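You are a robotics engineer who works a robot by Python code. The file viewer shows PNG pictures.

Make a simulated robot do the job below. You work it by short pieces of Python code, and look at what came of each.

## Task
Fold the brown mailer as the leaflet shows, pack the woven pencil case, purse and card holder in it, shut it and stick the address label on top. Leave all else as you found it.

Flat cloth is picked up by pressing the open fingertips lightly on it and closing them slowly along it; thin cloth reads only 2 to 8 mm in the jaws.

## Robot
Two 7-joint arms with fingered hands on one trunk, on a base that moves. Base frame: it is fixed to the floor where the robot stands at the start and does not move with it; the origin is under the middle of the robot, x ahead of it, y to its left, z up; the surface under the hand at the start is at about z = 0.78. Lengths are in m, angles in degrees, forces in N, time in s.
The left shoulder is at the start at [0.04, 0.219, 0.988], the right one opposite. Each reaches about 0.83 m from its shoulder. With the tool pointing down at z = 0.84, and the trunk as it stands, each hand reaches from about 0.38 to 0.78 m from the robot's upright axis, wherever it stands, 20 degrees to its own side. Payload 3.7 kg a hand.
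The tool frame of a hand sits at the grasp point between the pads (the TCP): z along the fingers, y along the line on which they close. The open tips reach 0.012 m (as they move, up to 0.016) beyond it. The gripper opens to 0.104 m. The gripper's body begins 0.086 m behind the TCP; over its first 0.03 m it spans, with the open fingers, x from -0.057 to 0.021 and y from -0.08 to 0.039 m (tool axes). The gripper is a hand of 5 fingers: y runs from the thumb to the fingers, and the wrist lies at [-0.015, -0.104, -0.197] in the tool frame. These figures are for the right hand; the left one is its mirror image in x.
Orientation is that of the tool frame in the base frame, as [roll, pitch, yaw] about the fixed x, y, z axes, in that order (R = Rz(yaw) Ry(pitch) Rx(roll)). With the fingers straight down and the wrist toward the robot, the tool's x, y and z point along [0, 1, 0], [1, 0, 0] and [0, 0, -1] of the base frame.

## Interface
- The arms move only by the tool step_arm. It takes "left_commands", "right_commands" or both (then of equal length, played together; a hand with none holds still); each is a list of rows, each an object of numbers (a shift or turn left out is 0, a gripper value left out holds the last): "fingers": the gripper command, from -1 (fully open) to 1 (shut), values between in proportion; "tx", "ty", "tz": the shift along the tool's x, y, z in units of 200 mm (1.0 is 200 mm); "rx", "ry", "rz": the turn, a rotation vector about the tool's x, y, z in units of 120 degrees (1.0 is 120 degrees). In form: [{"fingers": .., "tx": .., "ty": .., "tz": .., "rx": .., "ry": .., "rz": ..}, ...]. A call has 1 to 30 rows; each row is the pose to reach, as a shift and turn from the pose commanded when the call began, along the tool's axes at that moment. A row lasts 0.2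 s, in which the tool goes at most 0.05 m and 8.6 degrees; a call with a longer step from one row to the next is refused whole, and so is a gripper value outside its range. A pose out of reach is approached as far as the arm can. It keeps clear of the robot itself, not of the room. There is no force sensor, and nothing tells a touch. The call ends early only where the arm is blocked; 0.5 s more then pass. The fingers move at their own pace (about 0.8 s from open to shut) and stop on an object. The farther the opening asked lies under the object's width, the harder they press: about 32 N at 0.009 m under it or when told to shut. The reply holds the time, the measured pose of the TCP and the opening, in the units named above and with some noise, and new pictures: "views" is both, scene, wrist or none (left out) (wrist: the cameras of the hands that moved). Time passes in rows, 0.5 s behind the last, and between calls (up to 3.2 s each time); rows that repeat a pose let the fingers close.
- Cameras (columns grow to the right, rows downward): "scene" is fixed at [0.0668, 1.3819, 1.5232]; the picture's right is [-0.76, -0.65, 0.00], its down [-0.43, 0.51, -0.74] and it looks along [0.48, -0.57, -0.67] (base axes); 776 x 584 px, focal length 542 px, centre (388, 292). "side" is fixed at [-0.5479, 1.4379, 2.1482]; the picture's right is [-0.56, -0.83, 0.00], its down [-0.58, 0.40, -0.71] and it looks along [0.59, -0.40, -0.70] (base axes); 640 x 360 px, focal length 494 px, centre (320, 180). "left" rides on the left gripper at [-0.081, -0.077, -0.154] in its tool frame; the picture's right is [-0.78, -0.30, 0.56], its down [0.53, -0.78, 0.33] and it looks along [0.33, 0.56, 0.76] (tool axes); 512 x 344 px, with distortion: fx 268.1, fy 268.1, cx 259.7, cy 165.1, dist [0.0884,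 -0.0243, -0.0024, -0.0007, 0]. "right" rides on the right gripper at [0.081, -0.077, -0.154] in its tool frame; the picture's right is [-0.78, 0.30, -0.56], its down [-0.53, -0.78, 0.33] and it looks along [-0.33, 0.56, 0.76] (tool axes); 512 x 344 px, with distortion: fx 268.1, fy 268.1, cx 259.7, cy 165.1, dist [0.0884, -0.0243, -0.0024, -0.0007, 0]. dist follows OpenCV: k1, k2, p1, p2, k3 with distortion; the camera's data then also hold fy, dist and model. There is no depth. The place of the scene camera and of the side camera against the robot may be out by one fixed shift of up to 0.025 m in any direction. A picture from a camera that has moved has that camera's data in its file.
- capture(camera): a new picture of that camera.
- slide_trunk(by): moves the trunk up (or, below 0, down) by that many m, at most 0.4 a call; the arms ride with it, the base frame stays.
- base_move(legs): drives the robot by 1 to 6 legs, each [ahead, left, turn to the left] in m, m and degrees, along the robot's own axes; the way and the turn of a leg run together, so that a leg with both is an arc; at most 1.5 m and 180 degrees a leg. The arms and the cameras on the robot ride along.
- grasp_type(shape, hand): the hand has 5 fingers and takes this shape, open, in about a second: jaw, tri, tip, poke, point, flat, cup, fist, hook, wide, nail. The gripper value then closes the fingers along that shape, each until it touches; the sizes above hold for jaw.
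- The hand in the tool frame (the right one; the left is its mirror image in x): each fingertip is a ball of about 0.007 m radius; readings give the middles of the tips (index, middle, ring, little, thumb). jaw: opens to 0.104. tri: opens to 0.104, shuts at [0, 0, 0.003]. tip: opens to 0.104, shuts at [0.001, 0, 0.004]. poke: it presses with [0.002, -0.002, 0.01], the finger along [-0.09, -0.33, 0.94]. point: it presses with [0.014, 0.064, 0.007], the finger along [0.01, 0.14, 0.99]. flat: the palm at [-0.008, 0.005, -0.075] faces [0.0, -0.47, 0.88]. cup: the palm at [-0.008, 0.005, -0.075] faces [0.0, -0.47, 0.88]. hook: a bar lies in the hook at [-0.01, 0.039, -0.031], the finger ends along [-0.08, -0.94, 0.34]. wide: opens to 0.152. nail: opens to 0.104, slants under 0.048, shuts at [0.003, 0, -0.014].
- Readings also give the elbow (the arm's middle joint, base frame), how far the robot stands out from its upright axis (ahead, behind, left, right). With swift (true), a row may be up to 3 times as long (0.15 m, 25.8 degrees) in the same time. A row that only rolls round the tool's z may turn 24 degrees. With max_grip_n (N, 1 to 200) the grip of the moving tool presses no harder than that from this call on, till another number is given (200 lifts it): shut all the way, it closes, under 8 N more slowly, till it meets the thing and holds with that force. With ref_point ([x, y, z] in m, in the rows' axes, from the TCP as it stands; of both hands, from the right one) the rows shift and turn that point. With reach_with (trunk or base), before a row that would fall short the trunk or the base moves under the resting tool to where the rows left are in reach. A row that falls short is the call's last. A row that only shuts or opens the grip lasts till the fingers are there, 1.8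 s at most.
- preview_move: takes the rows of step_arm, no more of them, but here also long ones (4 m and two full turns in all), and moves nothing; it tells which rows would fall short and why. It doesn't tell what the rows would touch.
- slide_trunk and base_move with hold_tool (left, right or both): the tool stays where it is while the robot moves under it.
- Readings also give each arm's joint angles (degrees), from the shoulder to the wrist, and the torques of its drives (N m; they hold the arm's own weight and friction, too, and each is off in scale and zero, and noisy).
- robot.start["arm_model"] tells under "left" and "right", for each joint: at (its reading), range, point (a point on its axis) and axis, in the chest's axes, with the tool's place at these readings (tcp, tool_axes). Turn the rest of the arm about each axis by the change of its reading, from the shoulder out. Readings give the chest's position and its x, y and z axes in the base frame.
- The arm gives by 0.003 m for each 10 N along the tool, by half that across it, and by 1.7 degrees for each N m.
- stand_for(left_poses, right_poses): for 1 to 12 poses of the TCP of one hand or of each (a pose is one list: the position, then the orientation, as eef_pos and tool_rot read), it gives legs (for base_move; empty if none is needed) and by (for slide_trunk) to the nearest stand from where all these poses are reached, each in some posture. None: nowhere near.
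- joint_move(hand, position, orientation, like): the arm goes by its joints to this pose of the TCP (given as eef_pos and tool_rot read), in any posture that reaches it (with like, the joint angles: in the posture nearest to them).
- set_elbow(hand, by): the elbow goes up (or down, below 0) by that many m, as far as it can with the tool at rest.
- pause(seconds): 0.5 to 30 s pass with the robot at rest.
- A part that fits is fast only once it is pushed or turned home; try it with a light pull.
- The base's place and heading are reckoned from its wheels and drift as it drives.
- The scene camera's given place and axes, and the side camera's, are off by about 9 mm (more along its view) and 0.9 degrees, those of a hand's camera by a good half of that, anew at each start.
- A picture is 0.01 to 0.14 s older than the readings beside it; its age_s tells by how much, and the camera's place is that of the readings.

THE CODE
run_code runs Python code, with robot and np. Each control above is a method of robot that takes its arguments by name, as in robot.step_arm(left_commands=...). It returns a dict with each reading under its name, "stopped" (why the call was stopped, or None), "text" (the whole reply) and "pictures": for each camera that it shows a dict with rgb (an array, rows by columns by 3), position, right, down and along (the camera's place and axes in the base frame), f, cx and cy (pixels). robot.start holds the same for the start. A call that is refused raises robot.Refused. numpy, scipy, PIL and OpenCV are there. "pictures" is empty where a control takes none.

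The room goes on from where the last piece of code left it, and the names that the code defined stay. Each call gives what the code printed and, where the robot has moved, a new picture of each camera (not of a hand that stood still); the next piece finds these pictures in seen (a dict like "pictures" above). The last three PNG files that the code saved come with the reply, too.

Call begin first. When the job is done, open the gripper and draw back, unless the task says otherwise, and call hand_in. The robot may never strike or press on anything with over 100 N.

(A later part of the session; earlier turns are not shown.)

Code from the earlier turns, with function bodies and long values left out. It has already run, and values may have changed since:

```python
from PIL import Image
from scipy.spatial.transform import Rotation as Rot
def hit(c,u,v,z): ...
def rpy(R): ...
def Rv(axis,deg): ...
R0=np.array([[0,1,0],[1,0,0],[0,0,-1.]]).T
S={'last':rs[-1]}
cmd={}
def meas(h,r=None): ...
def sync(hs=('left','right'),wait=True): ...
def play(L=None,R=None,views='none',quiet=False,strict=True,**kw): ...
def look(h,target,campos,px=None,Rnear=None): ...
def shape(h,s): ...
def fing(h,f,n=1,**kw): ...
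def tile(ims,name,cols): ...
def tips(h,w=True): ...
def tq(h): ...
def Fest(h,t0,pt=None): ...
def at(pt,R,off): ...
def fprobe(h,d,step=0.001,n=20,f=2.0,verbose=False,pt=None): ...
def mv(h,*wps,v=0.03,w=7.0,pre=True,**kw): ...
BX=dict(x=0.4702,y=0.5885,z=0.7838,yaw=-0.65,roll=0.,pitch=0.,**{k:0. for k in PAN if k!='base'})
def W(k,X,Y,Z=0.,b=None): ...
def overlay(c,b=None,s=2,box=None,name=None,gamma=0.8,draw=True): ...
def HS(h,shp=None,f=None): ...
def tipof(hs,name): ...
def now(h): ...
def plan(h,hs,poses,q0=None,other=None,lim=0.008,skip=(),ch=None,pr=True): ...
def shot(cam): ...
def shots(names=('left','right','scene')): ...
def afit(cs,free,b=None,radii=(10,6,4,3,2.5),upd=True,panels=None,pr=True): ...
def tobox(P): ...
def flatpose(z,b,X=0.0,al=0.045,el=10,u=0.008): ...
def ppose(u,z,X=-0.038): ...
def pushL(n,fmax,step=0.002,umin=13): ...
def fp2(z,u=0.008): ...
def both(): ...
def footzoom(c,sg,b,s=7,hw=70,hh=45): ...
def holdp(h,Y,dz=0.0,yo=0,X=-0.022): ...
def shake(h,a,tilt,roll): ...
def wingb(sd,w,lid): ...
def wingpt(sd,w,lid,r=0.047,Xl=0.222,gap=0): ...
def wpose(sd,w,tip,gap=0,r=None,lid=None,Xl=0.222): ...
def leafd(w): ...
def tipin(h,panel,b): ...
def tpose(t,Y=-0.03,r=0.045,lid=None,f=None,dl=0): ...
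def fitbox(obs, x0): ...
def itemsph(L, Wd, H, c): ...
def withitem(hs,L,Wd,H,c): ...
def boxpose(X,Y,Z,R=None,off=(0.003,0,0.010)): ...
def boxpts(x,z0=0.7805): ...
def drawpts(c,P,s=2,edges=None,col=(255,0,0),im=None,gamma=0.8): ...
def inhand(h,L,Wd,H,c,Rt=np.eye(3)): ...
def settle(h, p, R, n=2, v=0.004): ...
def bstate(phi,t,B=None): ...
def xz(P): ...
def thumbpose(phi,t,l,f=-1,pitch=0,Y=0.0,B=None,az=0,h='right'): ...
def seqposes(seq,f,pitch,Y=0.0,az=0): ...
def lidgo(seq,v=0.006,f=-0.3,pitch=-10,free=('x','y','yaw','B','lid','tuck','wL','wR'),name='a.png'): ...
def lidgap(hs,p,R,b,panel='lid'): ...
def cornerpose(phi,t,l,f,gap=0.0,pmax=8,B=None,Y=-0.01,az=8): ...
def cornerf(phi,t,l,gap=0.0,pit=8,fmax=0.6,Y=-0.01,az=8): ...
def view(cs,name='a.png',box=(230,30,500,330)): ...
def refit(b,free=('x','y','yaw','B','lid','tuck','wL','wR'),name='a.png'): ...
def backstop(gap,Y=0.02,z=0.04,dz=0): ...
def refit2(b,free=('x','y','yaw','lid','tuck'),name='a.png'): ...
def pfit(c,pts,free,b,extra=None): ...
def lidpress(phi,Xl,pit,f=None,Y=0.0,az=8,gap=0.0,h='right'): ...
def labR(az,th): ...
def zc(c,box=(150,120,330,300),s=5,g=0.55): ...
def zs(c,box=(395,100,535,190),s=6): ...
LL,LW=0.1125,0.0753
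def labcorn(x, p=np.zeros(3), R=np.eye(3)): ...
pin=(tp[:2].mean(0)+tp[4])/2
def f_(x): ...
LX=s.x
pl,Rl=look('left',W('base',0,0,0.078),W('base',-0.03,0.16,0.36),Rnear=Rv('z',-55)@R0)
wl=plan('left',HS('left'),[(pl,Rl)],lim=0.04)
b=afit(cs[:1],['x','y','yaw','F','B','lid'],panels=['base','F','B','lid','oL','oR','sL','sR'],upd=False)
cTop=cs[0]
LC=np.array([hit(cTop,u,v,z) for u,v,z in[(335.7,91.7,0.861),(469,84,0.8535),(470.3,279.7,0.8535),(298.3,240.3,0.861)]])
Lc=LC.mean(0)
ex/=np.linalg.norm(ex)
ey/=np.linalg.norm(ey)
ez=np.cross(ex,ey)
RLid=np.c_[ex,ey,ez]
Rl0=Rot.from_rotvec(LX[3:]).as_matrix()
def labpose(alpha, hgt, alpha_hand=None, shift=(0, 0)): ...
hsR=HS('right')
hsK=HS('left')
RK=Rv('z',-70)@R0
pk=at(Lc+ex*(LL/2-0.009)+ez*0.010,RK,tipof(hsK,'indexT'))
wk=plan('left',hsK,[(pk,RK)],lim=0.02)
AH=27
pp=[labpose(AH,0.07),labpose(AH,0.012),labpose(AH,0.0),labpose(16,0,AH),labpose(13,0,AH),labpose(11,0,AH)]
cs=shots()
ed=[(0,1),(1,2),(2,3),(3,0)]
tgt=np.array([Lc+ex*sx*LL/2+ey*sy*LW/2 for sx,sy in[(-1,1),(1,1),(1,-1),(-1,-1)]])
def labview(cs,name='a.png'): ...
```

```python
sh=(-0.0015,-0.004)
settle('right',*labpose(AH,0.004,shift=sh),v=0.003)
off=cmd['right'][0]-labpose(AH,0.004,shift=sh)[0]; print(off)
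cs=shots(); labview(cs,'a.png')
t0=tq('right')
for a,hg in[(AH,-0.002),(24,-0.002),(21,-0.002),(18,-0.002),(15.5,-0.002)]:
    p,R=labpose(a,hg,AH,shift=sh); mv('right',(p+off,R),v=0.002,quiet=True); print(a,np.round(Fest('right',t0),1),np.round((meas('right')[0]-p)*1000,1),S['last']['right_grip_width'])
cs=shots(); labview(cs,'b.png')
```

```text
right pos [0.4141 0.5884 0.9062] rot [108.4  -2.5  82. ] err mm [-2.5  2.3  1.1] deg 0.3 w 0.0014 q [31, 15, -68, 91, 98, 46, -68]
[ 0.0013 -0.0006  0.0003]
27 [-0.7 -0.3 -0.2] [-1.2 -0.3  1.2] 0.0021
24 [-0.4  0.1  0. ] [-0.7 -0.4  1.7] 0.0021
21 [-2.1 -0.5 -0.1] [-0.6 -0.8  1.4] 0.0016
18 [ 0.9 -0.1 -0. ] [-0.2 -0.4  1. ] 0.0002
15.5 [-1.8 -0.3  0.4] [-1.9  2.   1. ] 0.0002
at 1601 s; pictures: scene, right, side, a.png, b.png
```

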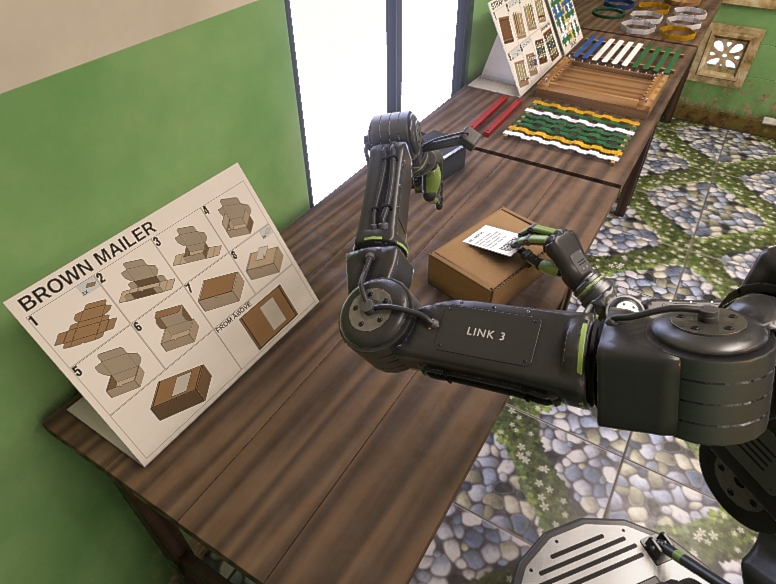

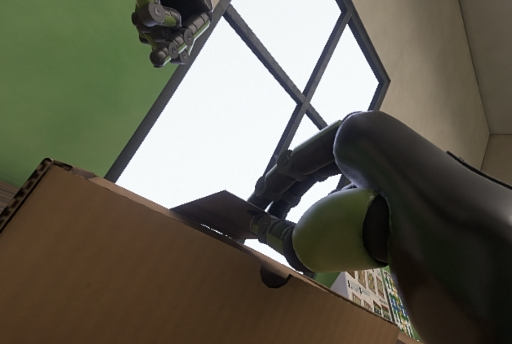

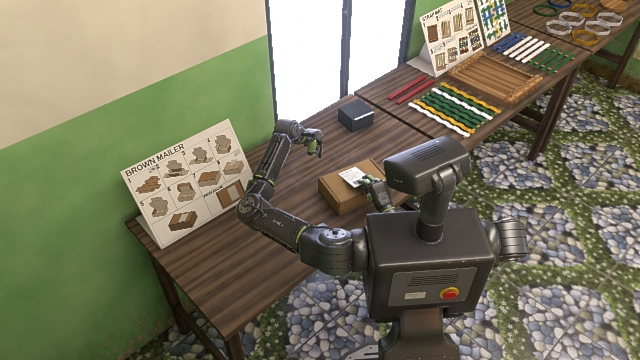

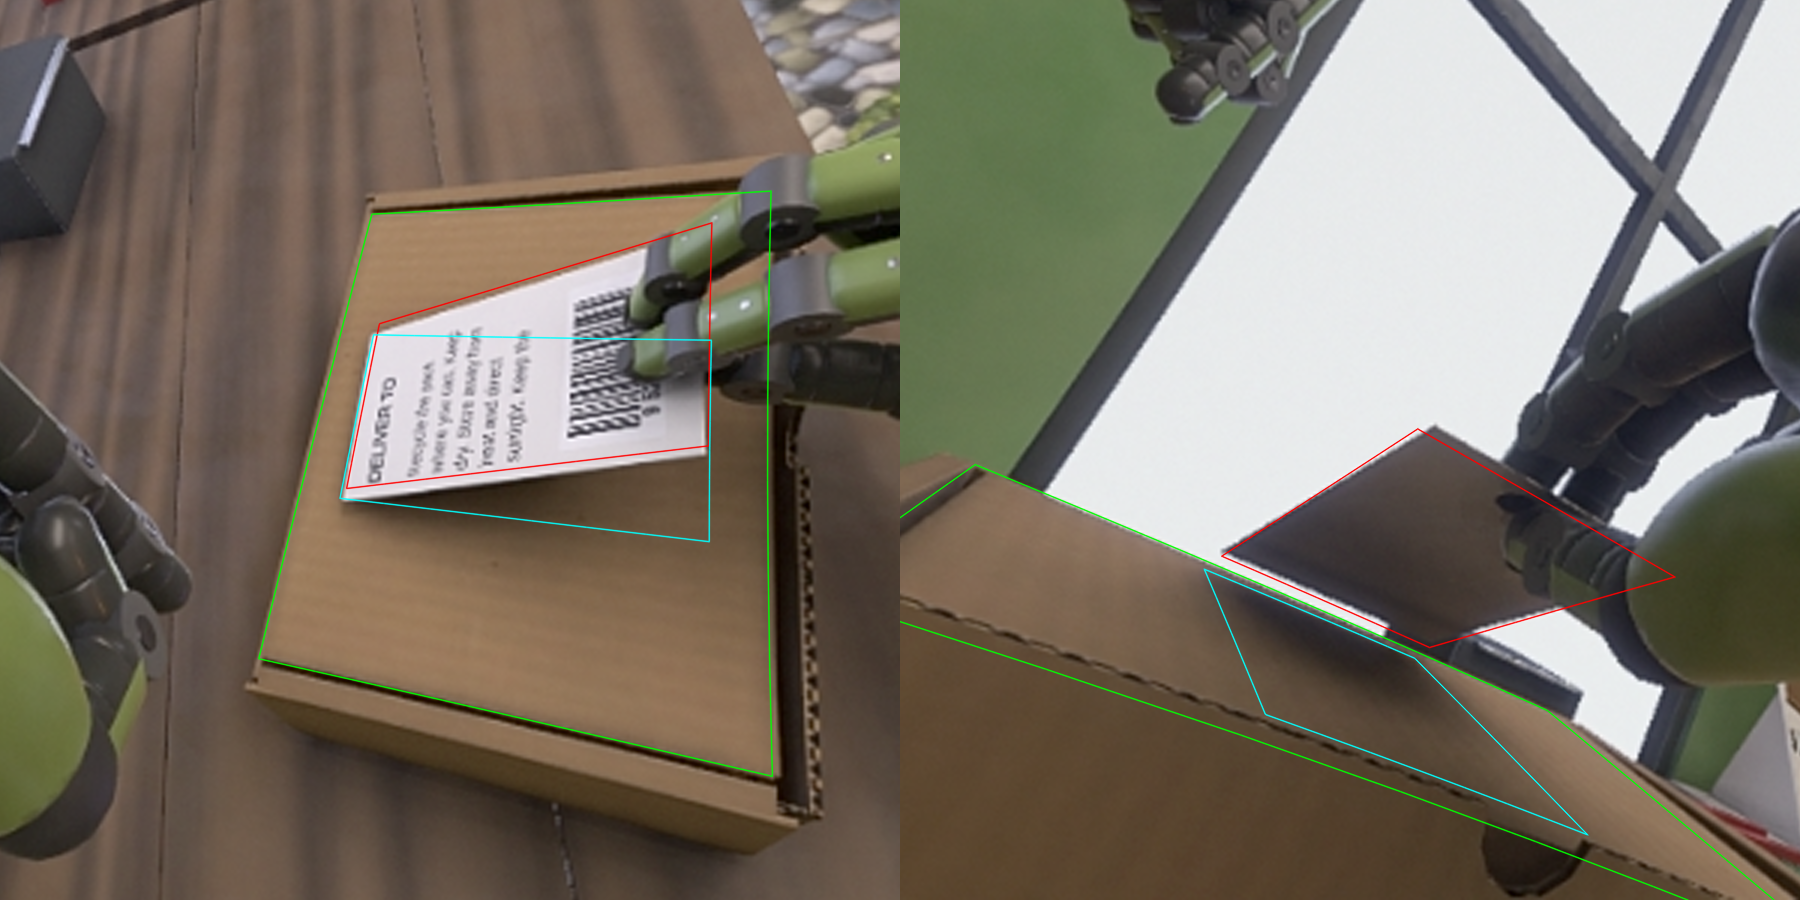

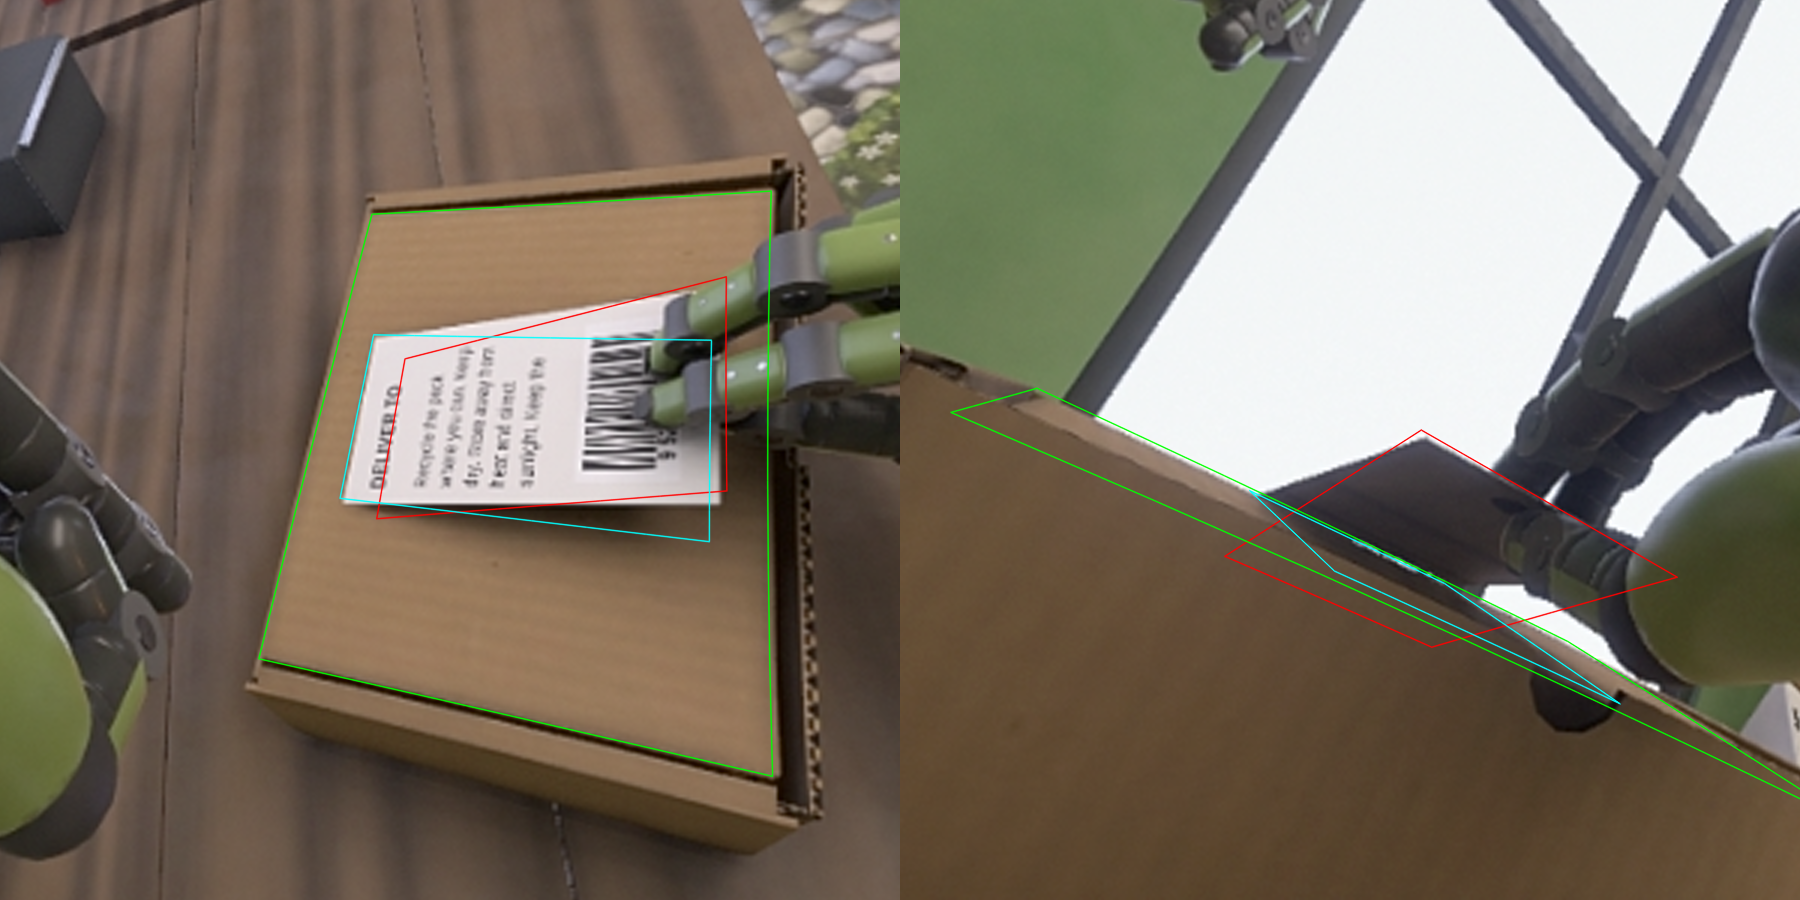

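```python
nl=hit(cs[0],212+720/3-0.3,20+503/3-0.3,0.8545+LL*np.sin(np.radians(14.5))); fl=hit(cs[0],212+343/3-0.3,20+502/3-0.3,0.860); fr=hit(cs[0],212+374/3-0.3,20+337/3-0.3,0.860)
for P_ in(nl,fl,fr): print(np.round(RLid.T@(P_-Lc)*1000,1))
RK=Rv('z',-65)@R0; tipK=tips('left',False)[0]
def kp(X,Y,h): return at(Lc+ex*X+ey*Y+ez*(0.007+h),RK,tipK),RK
wk=plan('left',hsK,[kp(0.045,0,0.05),kp(0.045,0,0.003)],lim=0.01,other=now('right'))
mv('left',kp(0.05,0.02,0.06),kp(0.045,0,0.018),v=0.015)
settle('left',*kp(0.045,0,0.011),v=0.003)
cs=shots(); labview(cs,'a.png')
fprobe('left',[0,0,-1],0.001,11,1.5,verbose=True)
cs=shots(); labview(cs,'b.png'); print(np.round(RLid.T@(tips('left')[0]-Lc)*1000,1))
```

```text
[-54.2  37.8  28.4]
[54.7 39.1 -0.1]
[ 55.7 -36.5  -0.2]
0 [0.499 0.584 0.92 ] ik ok m50 [72, 29, -64, 75, 66, -65, 6] {}
1 [0.502 0.583 0.873] ik ok m51 [68, 28, -66, 73, 64, -59, 5] {'lid:indexT': 6, 'lid:index3': 9}
left pos [0.5035 0.5847 0.8881] rot [179.8   0.1  25.1] err mm [ 2.8  1.3 -0.3] deg 0.2 w 0.0 q [67, 27, -61, 74, 63, -63, 4]
left pos [0.5011 0.5836 0.8808] rot [179.8   0.1  25.1] err mm [ 2.1 -0.9 -1.3] deg 0.2 w 0.0 q [66, 27, -61, 74, 62, -63, 5]
[0.4994 0.584  0.8798] [ 0.1 -0.4 -0.7]
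[0.5004 0.5846 0.8786] [ 0.3 -0.1 -0.6]
[0.5016 0.5839 0.8768] [ 0.2  0.5 -0.2]
[0.5014 0.5838 0.8766] [ 0.   0.3 -0.1]
[0.4999 0.5846 0.8756] [ 0.2  0.1 -0. ]
[0.4985 0.5835 0.8745] [ 0.  -0.  -0.5]
[0.5006 0.5846 0.8726] [ 0.  -0.2 -0.6]
[0.4998 0.5847 0.872 ] [ 0.7 -0.9  0.5]
[0.5002 0.5836 0.8725] [ 0.8 -0.2  1. ]
[0.5005 0.5832 0.872 ] [0.9 0.2 3.6]
left touch [-0.7, -0.6, -0.2, -0.1, -0.0, -0.5, -0.6, 0.5, 1.0, 3.6] F [0.9 0.2 3.6]
[44.6  0.1 10.8]
at 1613 s; pictures: scene, left, side, a.png, b.png
```

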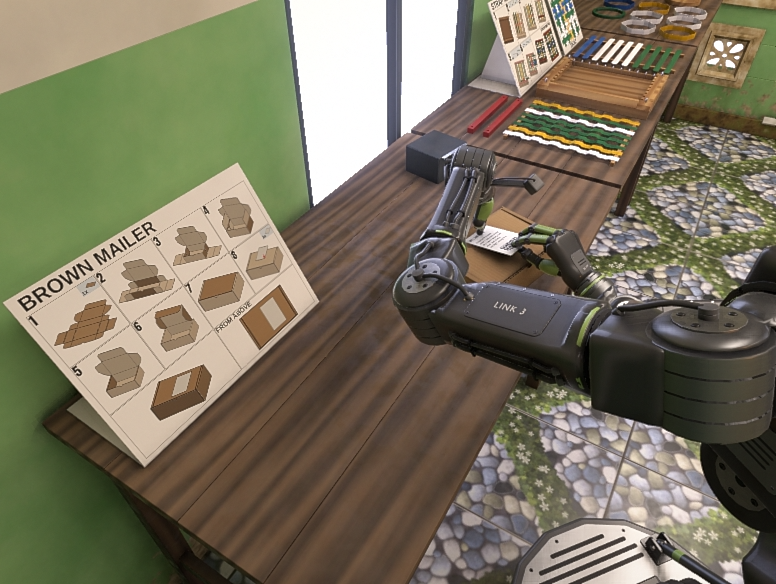

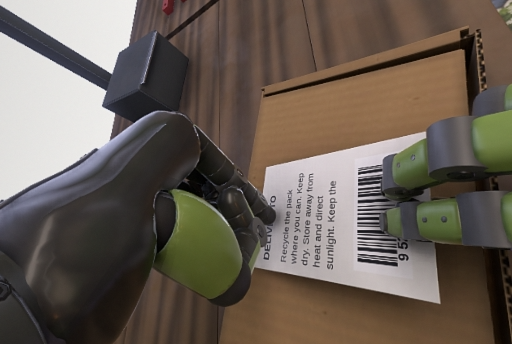

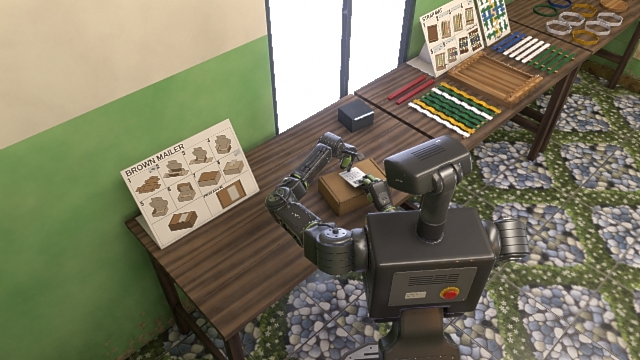

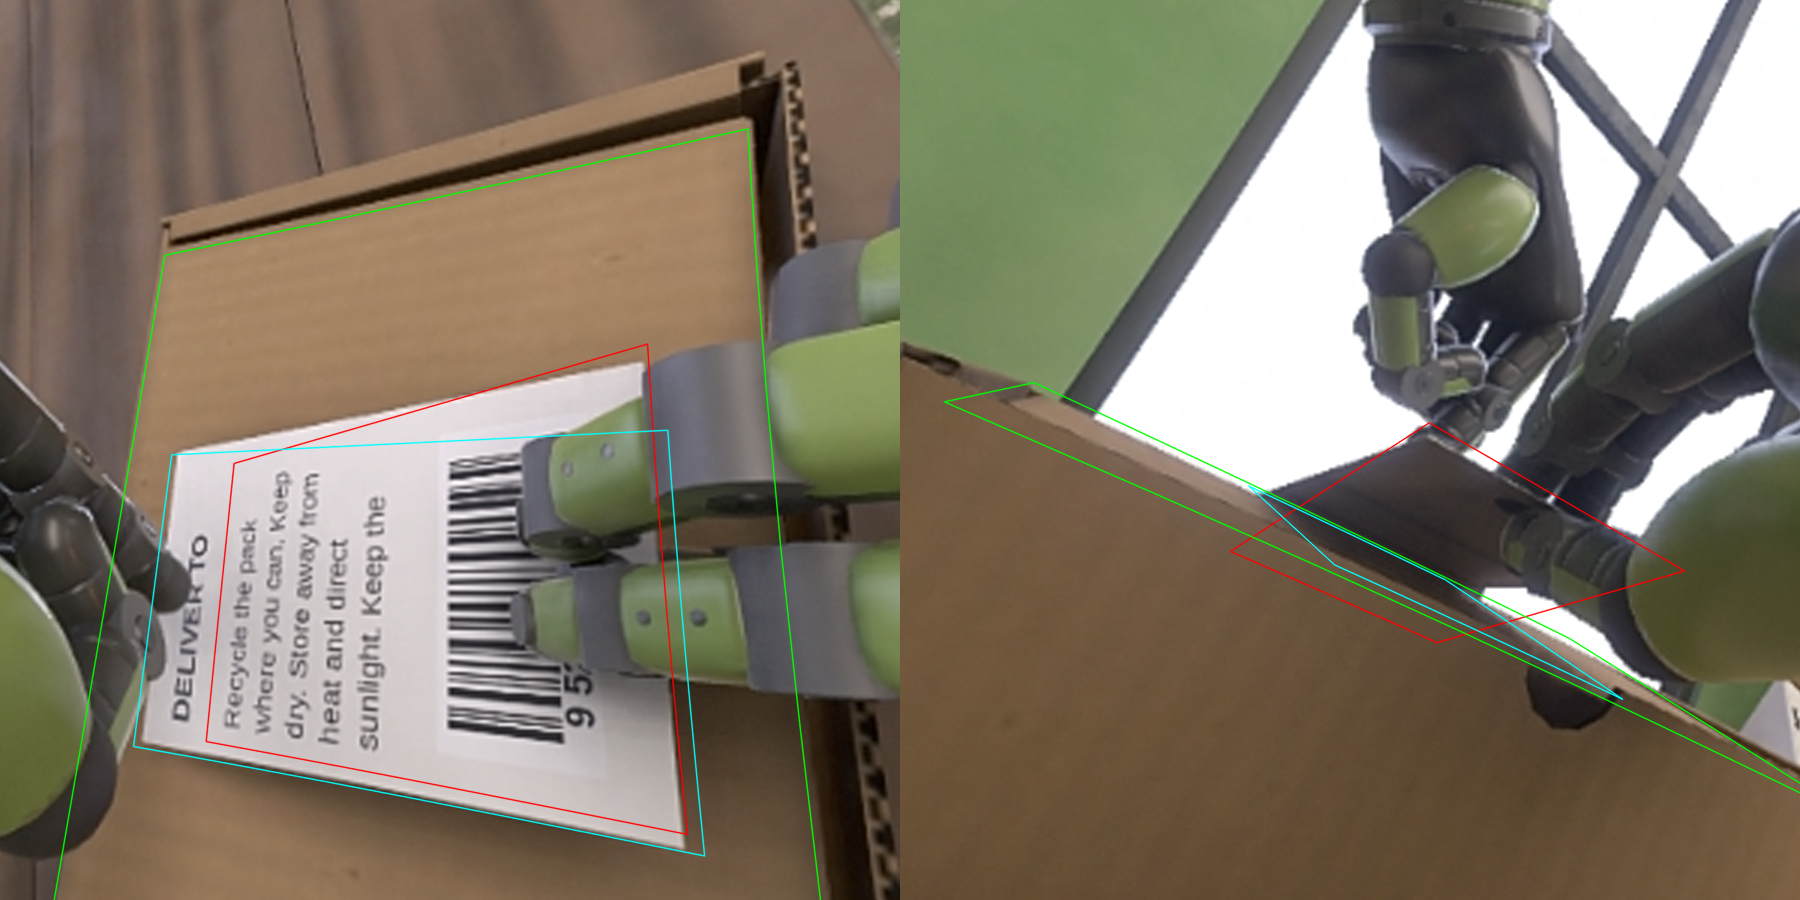

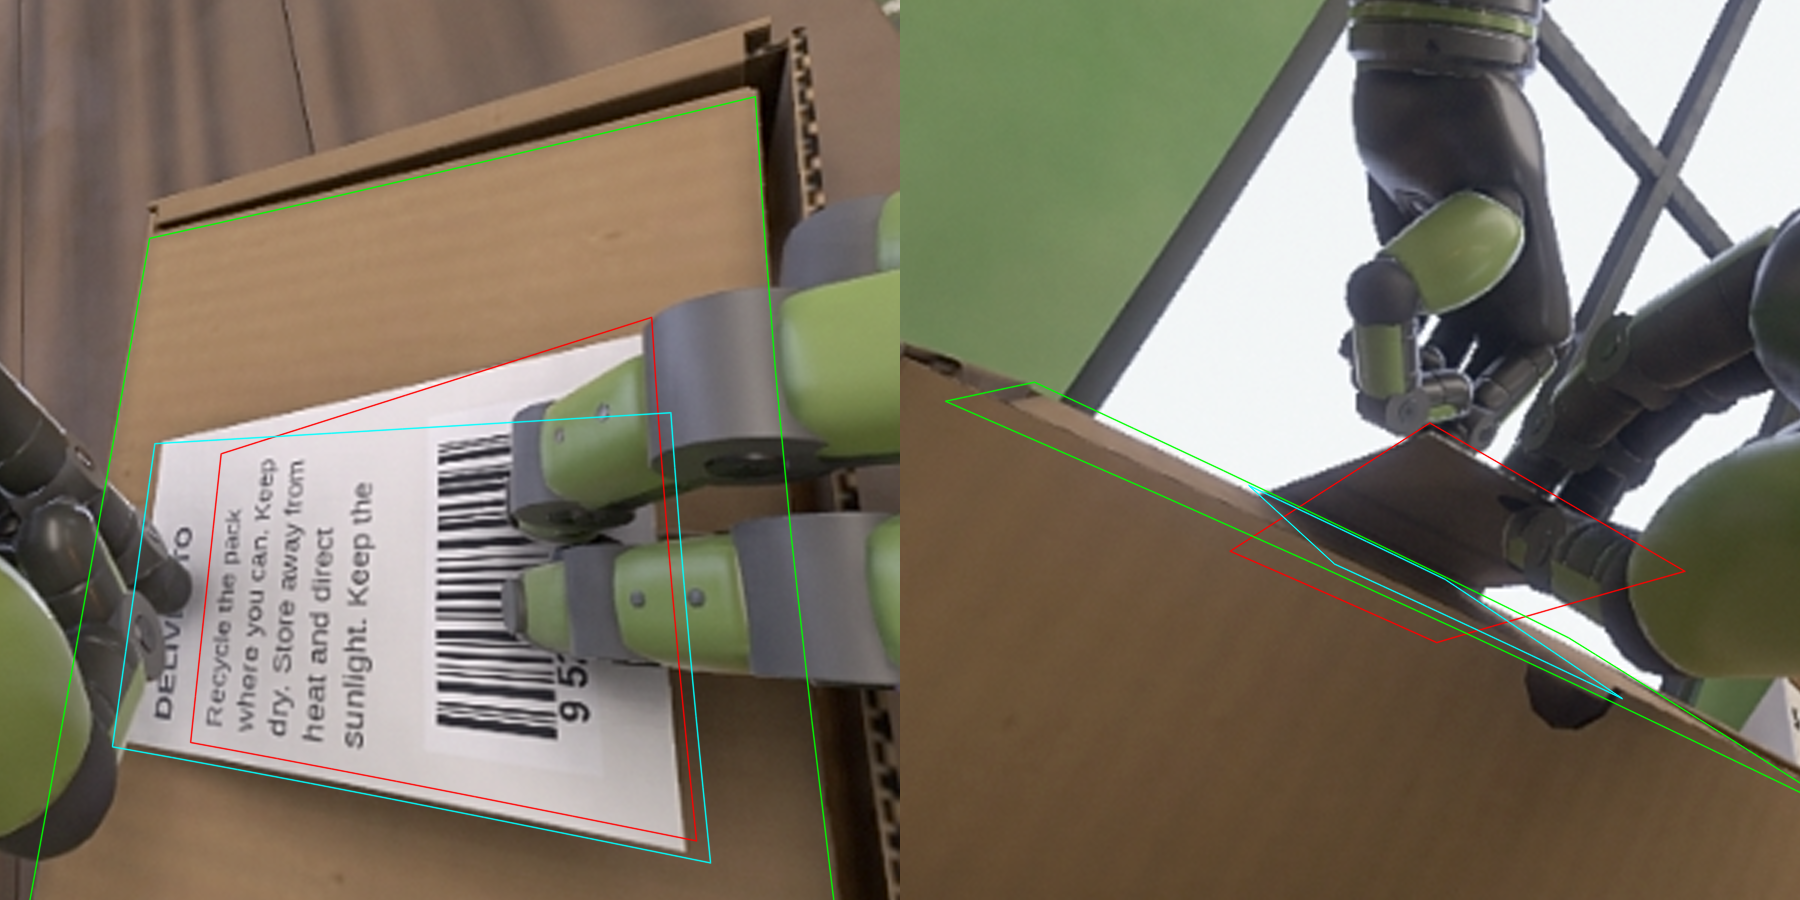

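```python
p,R=cmd['right']; tl=tq('left')
play(R=[(p+[0,0,0.0015*k],R,1-0.06*k) for k in(1,2,3,4)]+[(p+[0,0,0.006],R,0.76)]*2)
print(np.round(Fest('left',tl),1),np.round(RLid.T@(tips('right')[4]-Lc)*1000,1))
ims=[overlay(shot('left'),s=2,box=(212,44,512,344),draw=False)]
for d in(0.008,0.008,0.008):
    mv('right',(cmd['right'][0]-ex*d,None),v=0.002,quiet=True); print(np.round(Fest('left',tl),1),np.round(RLid.T@(tips('right')[4]-Lc)*1000,1))
    ims.append(overlay(shot('left'),s=2,box=(212,44,512,344),draw=False))
tile(ims,'a.png',2)
```

```text
right pos [0.4079 0.5868 0.8875] rot [108.3  -2.5  82.1] err mm [-2.8  0.2  1.4] deg 0.4 w 0.0138 q [30, 15, -69, 89, 94, 47, -64]
[-0.7  0.3 -0.1] [-48.8  -1.6  16.7]
[-0.9  0.4  0.1] [-55.   -2.4  16.8]
[-0.4 -0.4 -2.8] [-62.3  -3.2  18.4]
[-0.7 -0.5 -4.4] [-68.9  -1.5  17. ]
at 1618 s; pictures: scene, right, side, a.png
```

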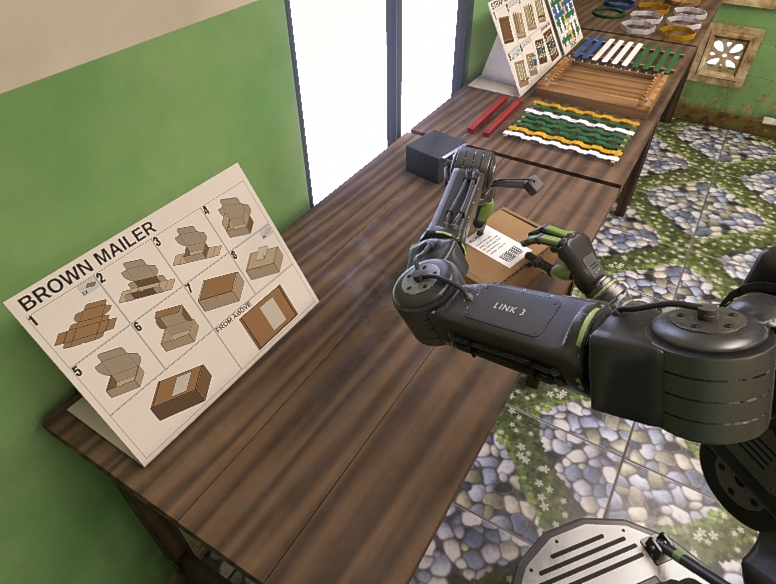

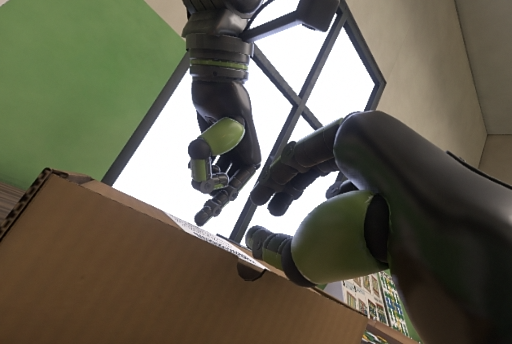

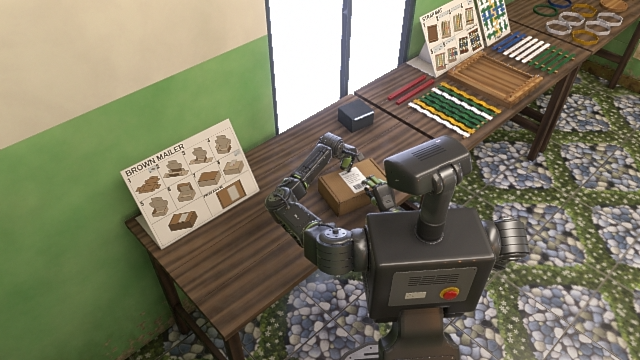

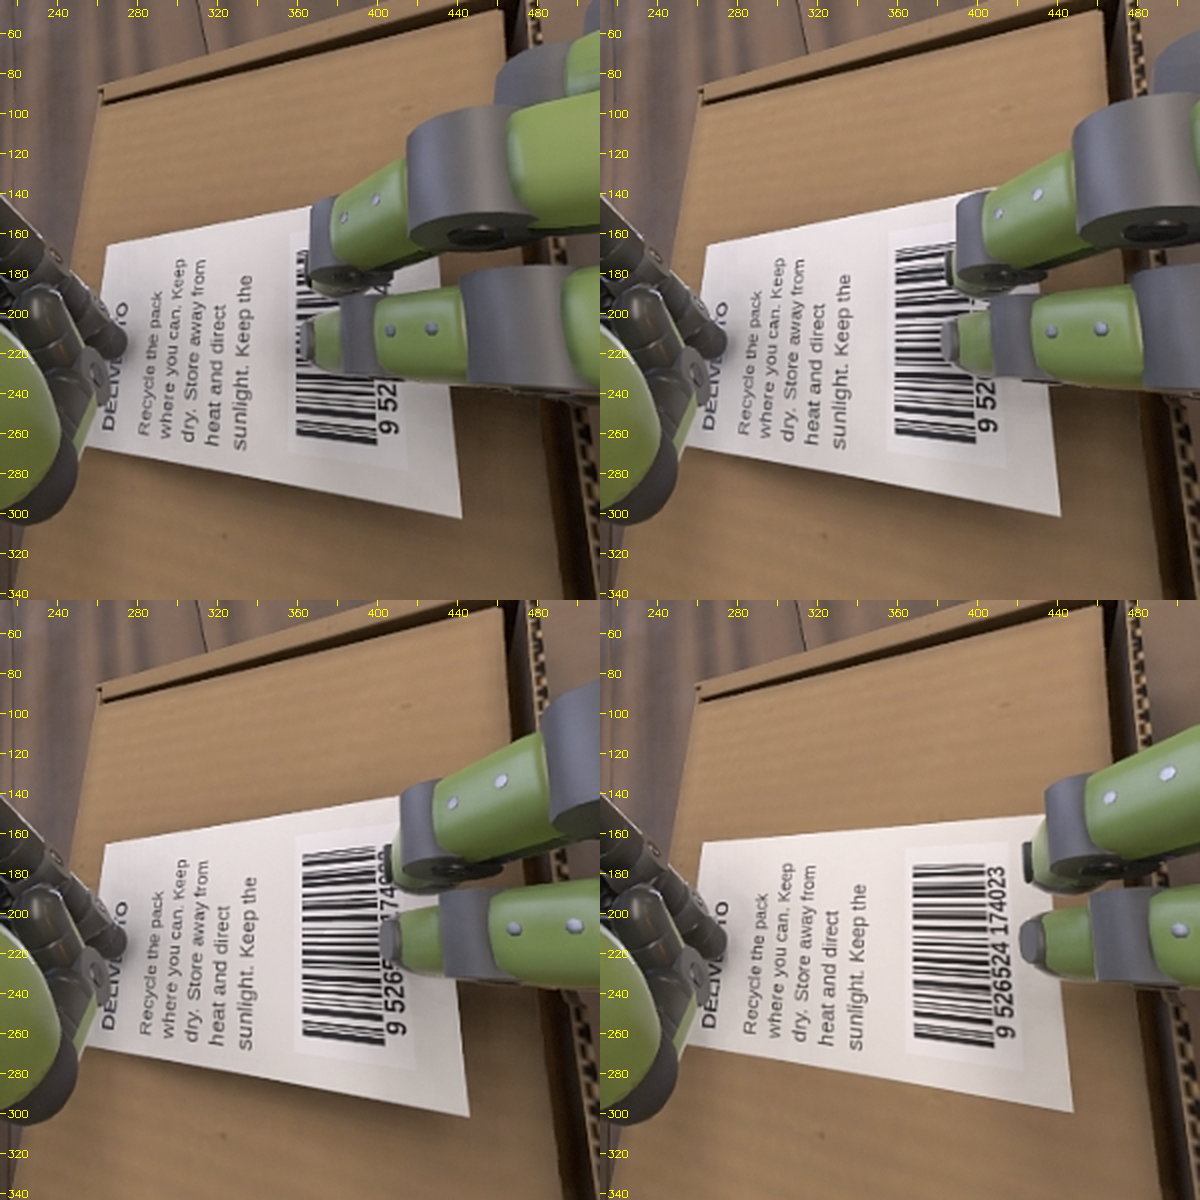

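```python
mv('right',(cmd['right'][0]-ex*0.02+[0,0,0.012],None),(cmd['right'][0]-ex*0.07+[0,-0.04,0.03],None),v=0.01)
def press(X,Y,F=7.0,hold=1.5):
    z=np.round(RLid.T@(tips('left')[0]-Lc),4)
    p0=cmd['left'][0]+[0,0,0.009]
    mv('left',(p0,RK),kp(X,Y,0.008),kp(X,Y,0.004),v=0.008,quiet=True)
    mv('left',kp(X,Y,0.003),quiet=True); t0=tq('left'); log=[]
    for i in range(12):
        mv('left',(cmd['left'][0]+[0,0,-0.001],None),quiet=True); Fz=Fest('left',t0)[2]; log.append(round(Fz,1))
        if Fz>F: break
    S['last']=robot.pause(seconds=hold)
    print((X,Y),[float(a) for a in log],'tip',np.round(RLid.T@(tips('left')[0]-Lc)*1000,1))
press(0.0,0.0,F=7,hold=2)
c=shot('left'); Image.fromarray(drawpts(c,tgt,s=2,edges=ed,col=(0,255,255))).save('a.png')
```

```text
right pos [0.3141 0.5549 0.9118] rot [108.4  -2.6  82.1] err mm [-3.1  0.2  0.6] deg 0.5 w 0.0127 q [22, 32, -68, 111, 98, 49, -70]
(0.0, 0.0) [1.2, 0.2, 0.4, 1.5, 2.7, 4.6, 5.3, 5.4, 3.5, 4.9, 6.2, 7.8] tip [-4.3  4.6  7.1]
at 1631 s; pictures: scene, right, left, side, a.png
```

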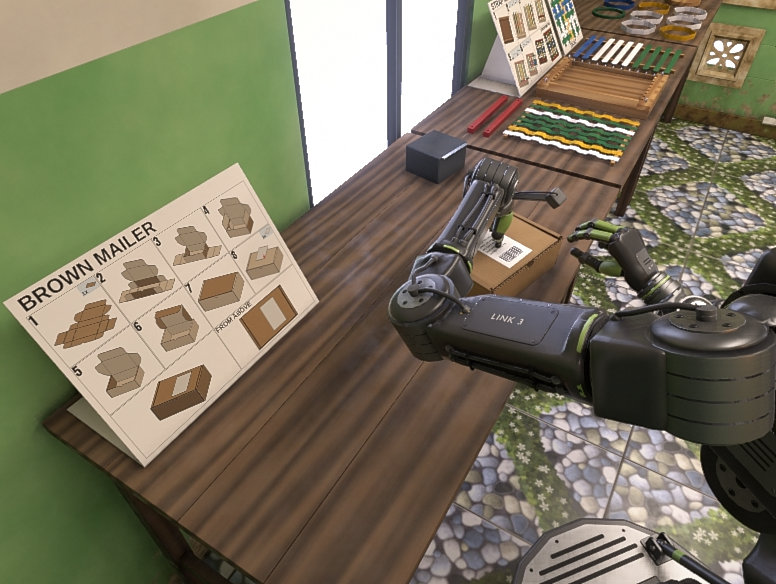

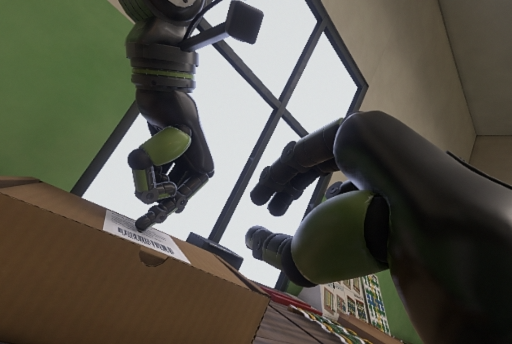

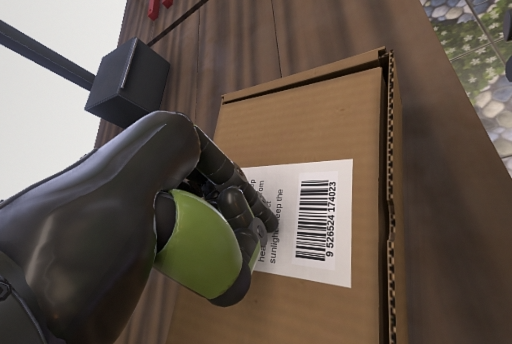

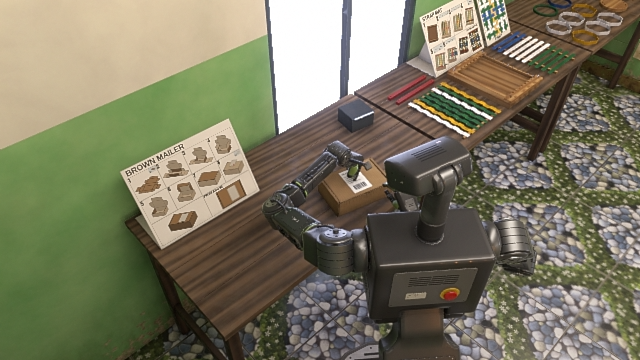

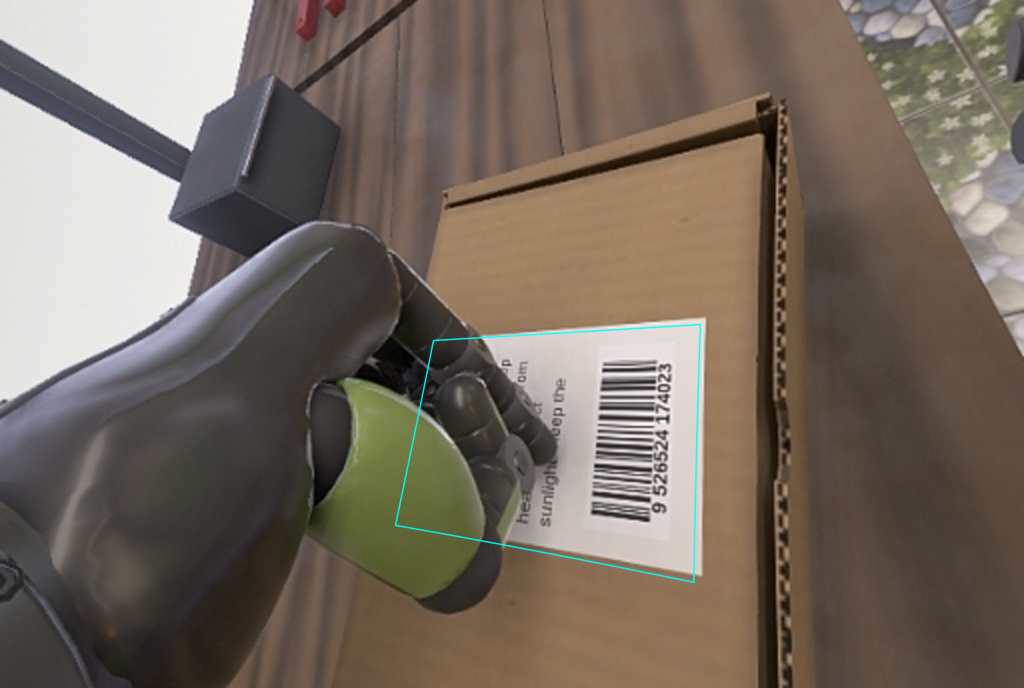

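```python
mv('left',(cmd['left'][0]+[0,0,0.012],None),v=0.004,quiet=True)
mv('left',(cmd['left'][0]+[0,0,0.04],None),v=0.015,quiet=True)
shape('left','jaw'); sync('left',wait=False); fing('left',1.0,3,max_grip_n=200); print(tips('left',False))
RK=RLid@Rv('z',-60)@R0; tipK=np.array([0.002,0.002,0.004])
def press(X,Y,F=11.0,hold=1.0,first=False):
    w=[kp(X,Y,0.008),kp(X,Y,0.004)]
    if not first: w=[(cmd['left'][0]+[0,0,0.011],RK)]+w
    mv('left',*w,v=0.008,quiet=True)
    mv('left',kp(X,Y,0.002),quiet=True); t0=tq('left'); log=[]
    for i in range(9):
        mv('left',(cmd['left'][0]+[0,0,-0.0012],None),quiet=True); Fz=Fest('left',t0)[2]; log.append(round(Fz,1))
        if Fz>F: break
    S['last']=robot.pause(seconds=hold)
    print((X,Y),[float(a) for a in log],'tips z',np.round((tips('left')[[0,1,2,4]]-Lc)@ez*1000,1))
press(0,0,F=13,hold=2,first=True)
for X,Y in[(0.042,0),(0.042,0.024),(0.042,-0.024),(0,-0.024),(-0.042,-0.024),(-0.042,0),(-0.042,0.024),(0,0.024)]:
    press(X,Y,F=9)
mv('left',(cmd['left'][0]+[0,0,0.03],None),v=0.008,quiet=True)
mv('left',(pl,Rl),v=0.02)
cE=shot('left'); cR=shot('right')
tile([overlay(cE,s=3,box=(212,20,512,320),draw=False),overlay(cR,s=3,box=(0,44,300,344),draw=False)],'a.png',2)
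```

```text
[[-0.0067  0.0034  0.0036]
 [ 0.0109  0.0006  0.0026]
 [ 0.0269  0.0044  0.0004]
 [ 0.0423  0.0062 -0.0125]
 [ 0.0004 -0.0008  0.0006]]
(0, 0) [0.8, 2.4, 4.8, 6.7, 8.1, 11.1, 12.4, 13.8] tips z [4.7 7.6 9.4 8.8]
(0.042, 0) [-0.2, -0.3, 2.2, 4.5, 5.3, 8.5, 9.8] tips z [6.  6.4 9.9 9.4]
(0.042, 0.024) [-0.0, 0.2, 2.9, 3.5, 6.1, 7.8, 10.2] tips z [ 5.1  6.3  9.8 10.1]
(0.042, -0.024) [0.3, 2.2, 3.9, 5.7, 7.6, 7.9, 9.7] tips z [5.9 5.9 9.4 9.6]
(0, -0.024) [0.9, 2.3, 6.5, 7.7, 10.1] tips z [ 6.7  7.5 10.9 11.2]
(-0.042, -0.024) [2.3, 3.8, 5.6, 6.6, 8.9, 7.7, 11.3] tips z [ 6.5  6.6 10.1 10.3]
(-0.042, 0) [2.6, 4.8, 6.9, 5.9, 9.3] tips z [ 6.7  7.8 11.3 11.5]
(-0.042, 0.024) [0.5, 3.7, 5.5, 8.9, 11.0] tips z [ 6.6  7.4 10.9 11.1]
(0, 0.024) [1.0, 3.4, 5.3, 7.6, 8.8, 10.9] tips z [ 7.4  7.9 10.7 10.8]
left pos [0.5255 0.6906 0.9748] rot [176.5  12.2  29.3] err mm [ 0.5 -3.  -2.1] deg 0.4 w 0.0003 q [68, 45, -51, 81, 82, -69, 1]
at 1698 s; pictures: scene, left, side, a.png
```

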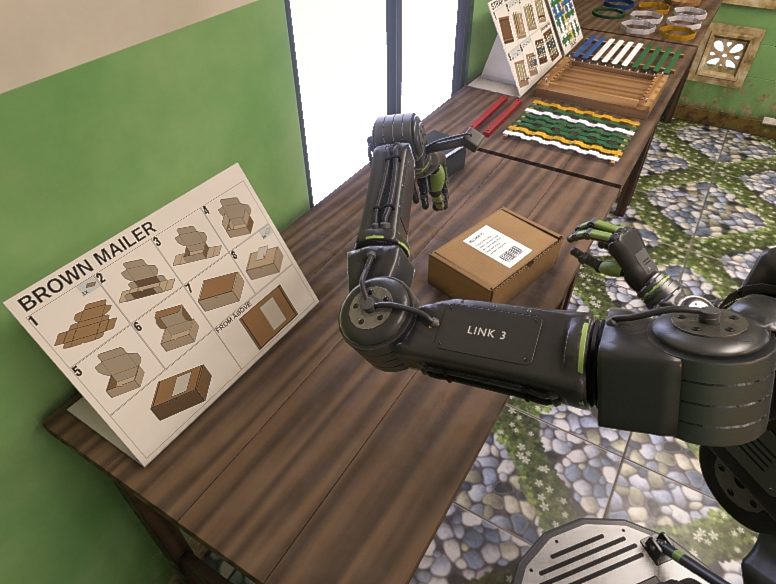

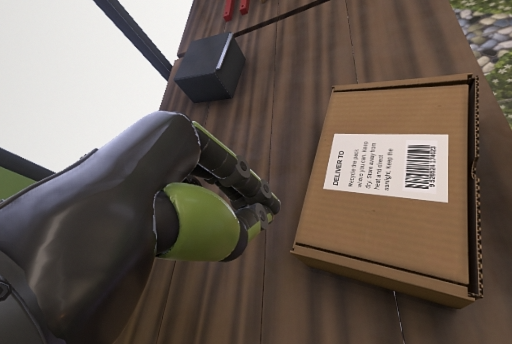

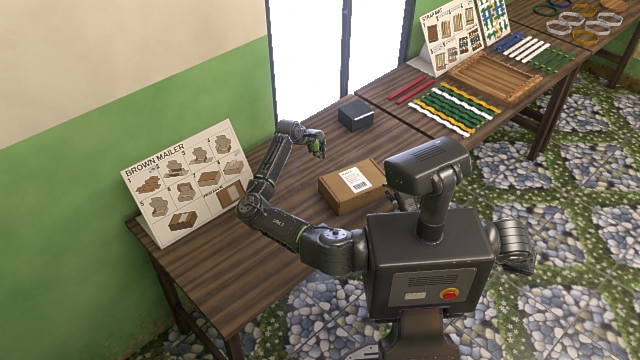

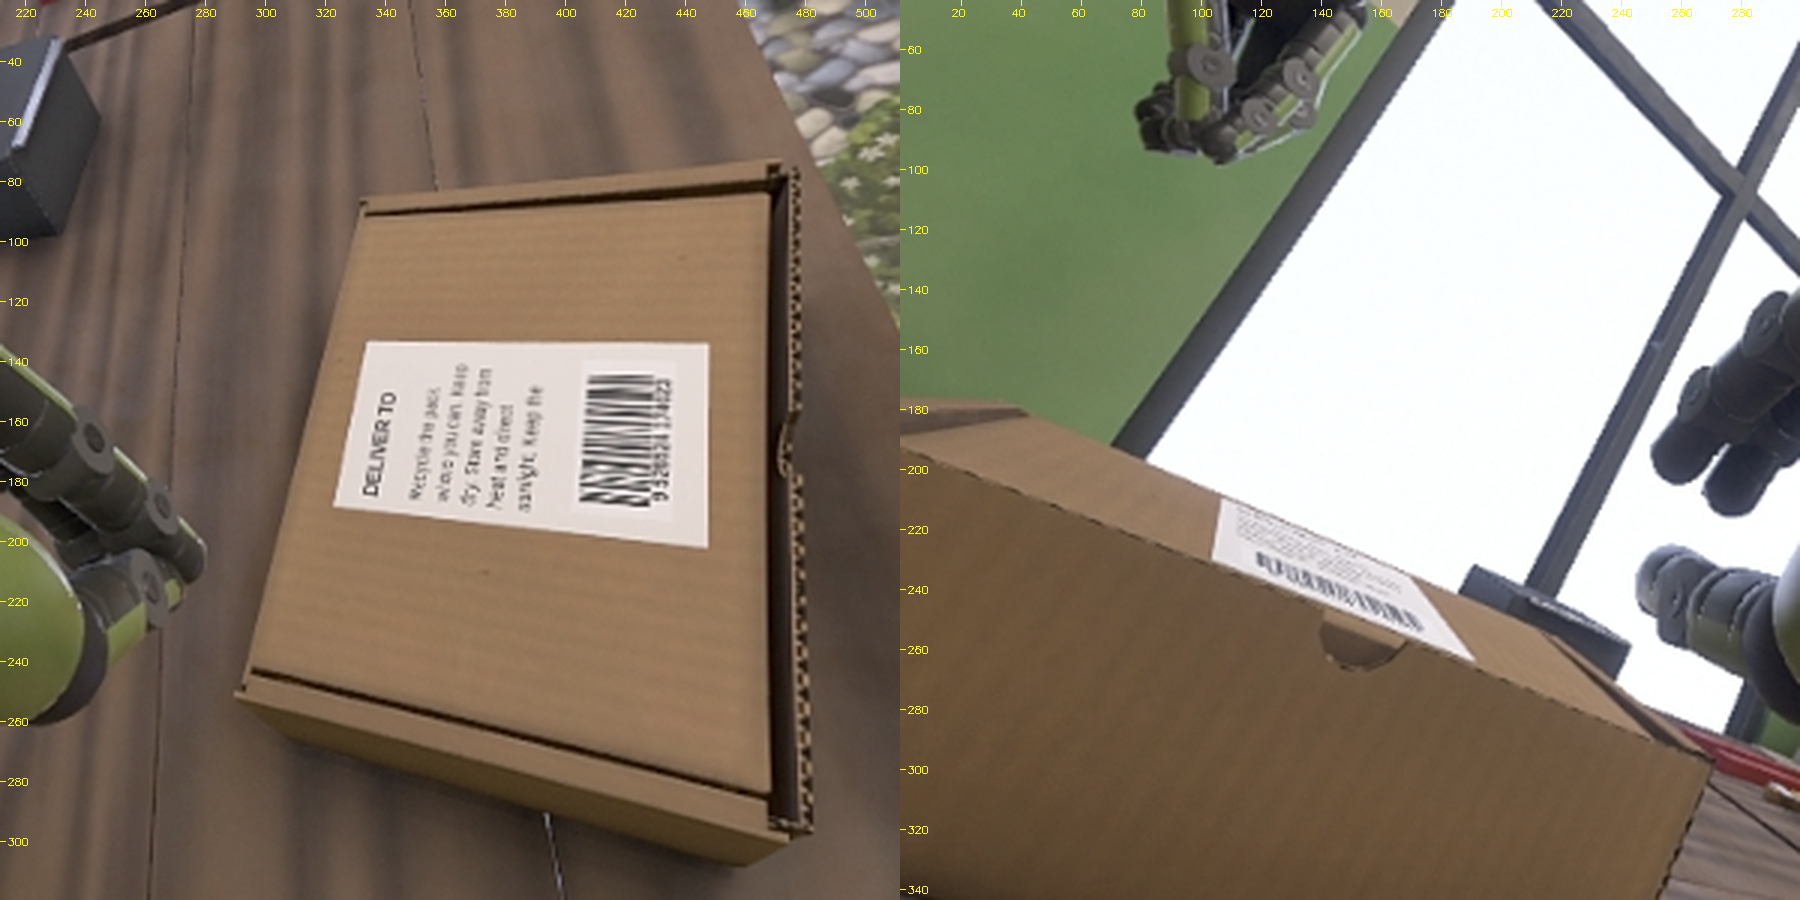

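```python
def onlid(c,uv):
    o=np.array(c['position']); a=hit(c,*uv,0.85); d=a-o; t=((Lc-o)@ez)/(d@ez); return RLid.T@(o+t*d-Lc)*1000
z3=lambda x,y:(212+(x+0.5)/3-0.5,20+(y+0.5)/3-0.5)
lid4=np.array([onlid(cE,z3(*p)) for p in[(366,217),(770,194),(770,793),(252,667)]]); lab4=np.array([onlid(cE,z3(*p)) for p in[(367,341),(709,344),(708,548),(333,505)]])
print('offset mm',np.round(lab4.mean(0)-lid4.mean(0),1)[:2]); ang_=lambda q:np.degrees(np.arctan2(*(q[0]+q[3]-q[1]-q[2])[[1,0]])); print('turn',round(ang_(lab4)-ang_(lid4),1))
for Y in(0.022,0.0,-0.022):
    mv('left',kp(-0.042,Y,0.02),kp(-0.042,Y,0.004),v=0.015,quiet=True); mv('left',kp(-0.042,Y,0.003),quiet=True); t0=tq('left'); h=0.003
    for i in range(8):
        h-=0.001; mv('left',kp(-0.042,Y,h),quiet=True)
        if Fest('left',t0)[2]>5: break
    mv('left',kp(0.042,Y,h),v=0.005,quiet=True); print(Y,h,np.round(Fest('left',t0),1))
    mv('left',kp(0.042,Y,0.02),v=0.008,quiet=True)
mv('left',kp(0.042,0,0.05),(pl,Rl),v=0.02)
cF=shot('left')
tile([overlay(c,s=3,box=(212,20,512,320),draw=False) for c in(cE,cF)],'a.png',2)
```

```text
offset mm [ 0.  -0.2]
turn 0.8
0.022 -0.001 [-0.7 -0.1  1.6]
0.0 -0.001 [-0.3  0.2  1.2]
-0.022 -0.001 [-0.1 -0.2  1. ]
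left pos [0.5242 0.6921 0.9761] rot [176.3  11.7  29. ] err mm [-0.8 -1.5 -0.8] deg 0.5 w 0.0003 q [69, 45, -53, 82, 83, -68, 1]
at 1729 s; pictures: scene, side, a.png
```

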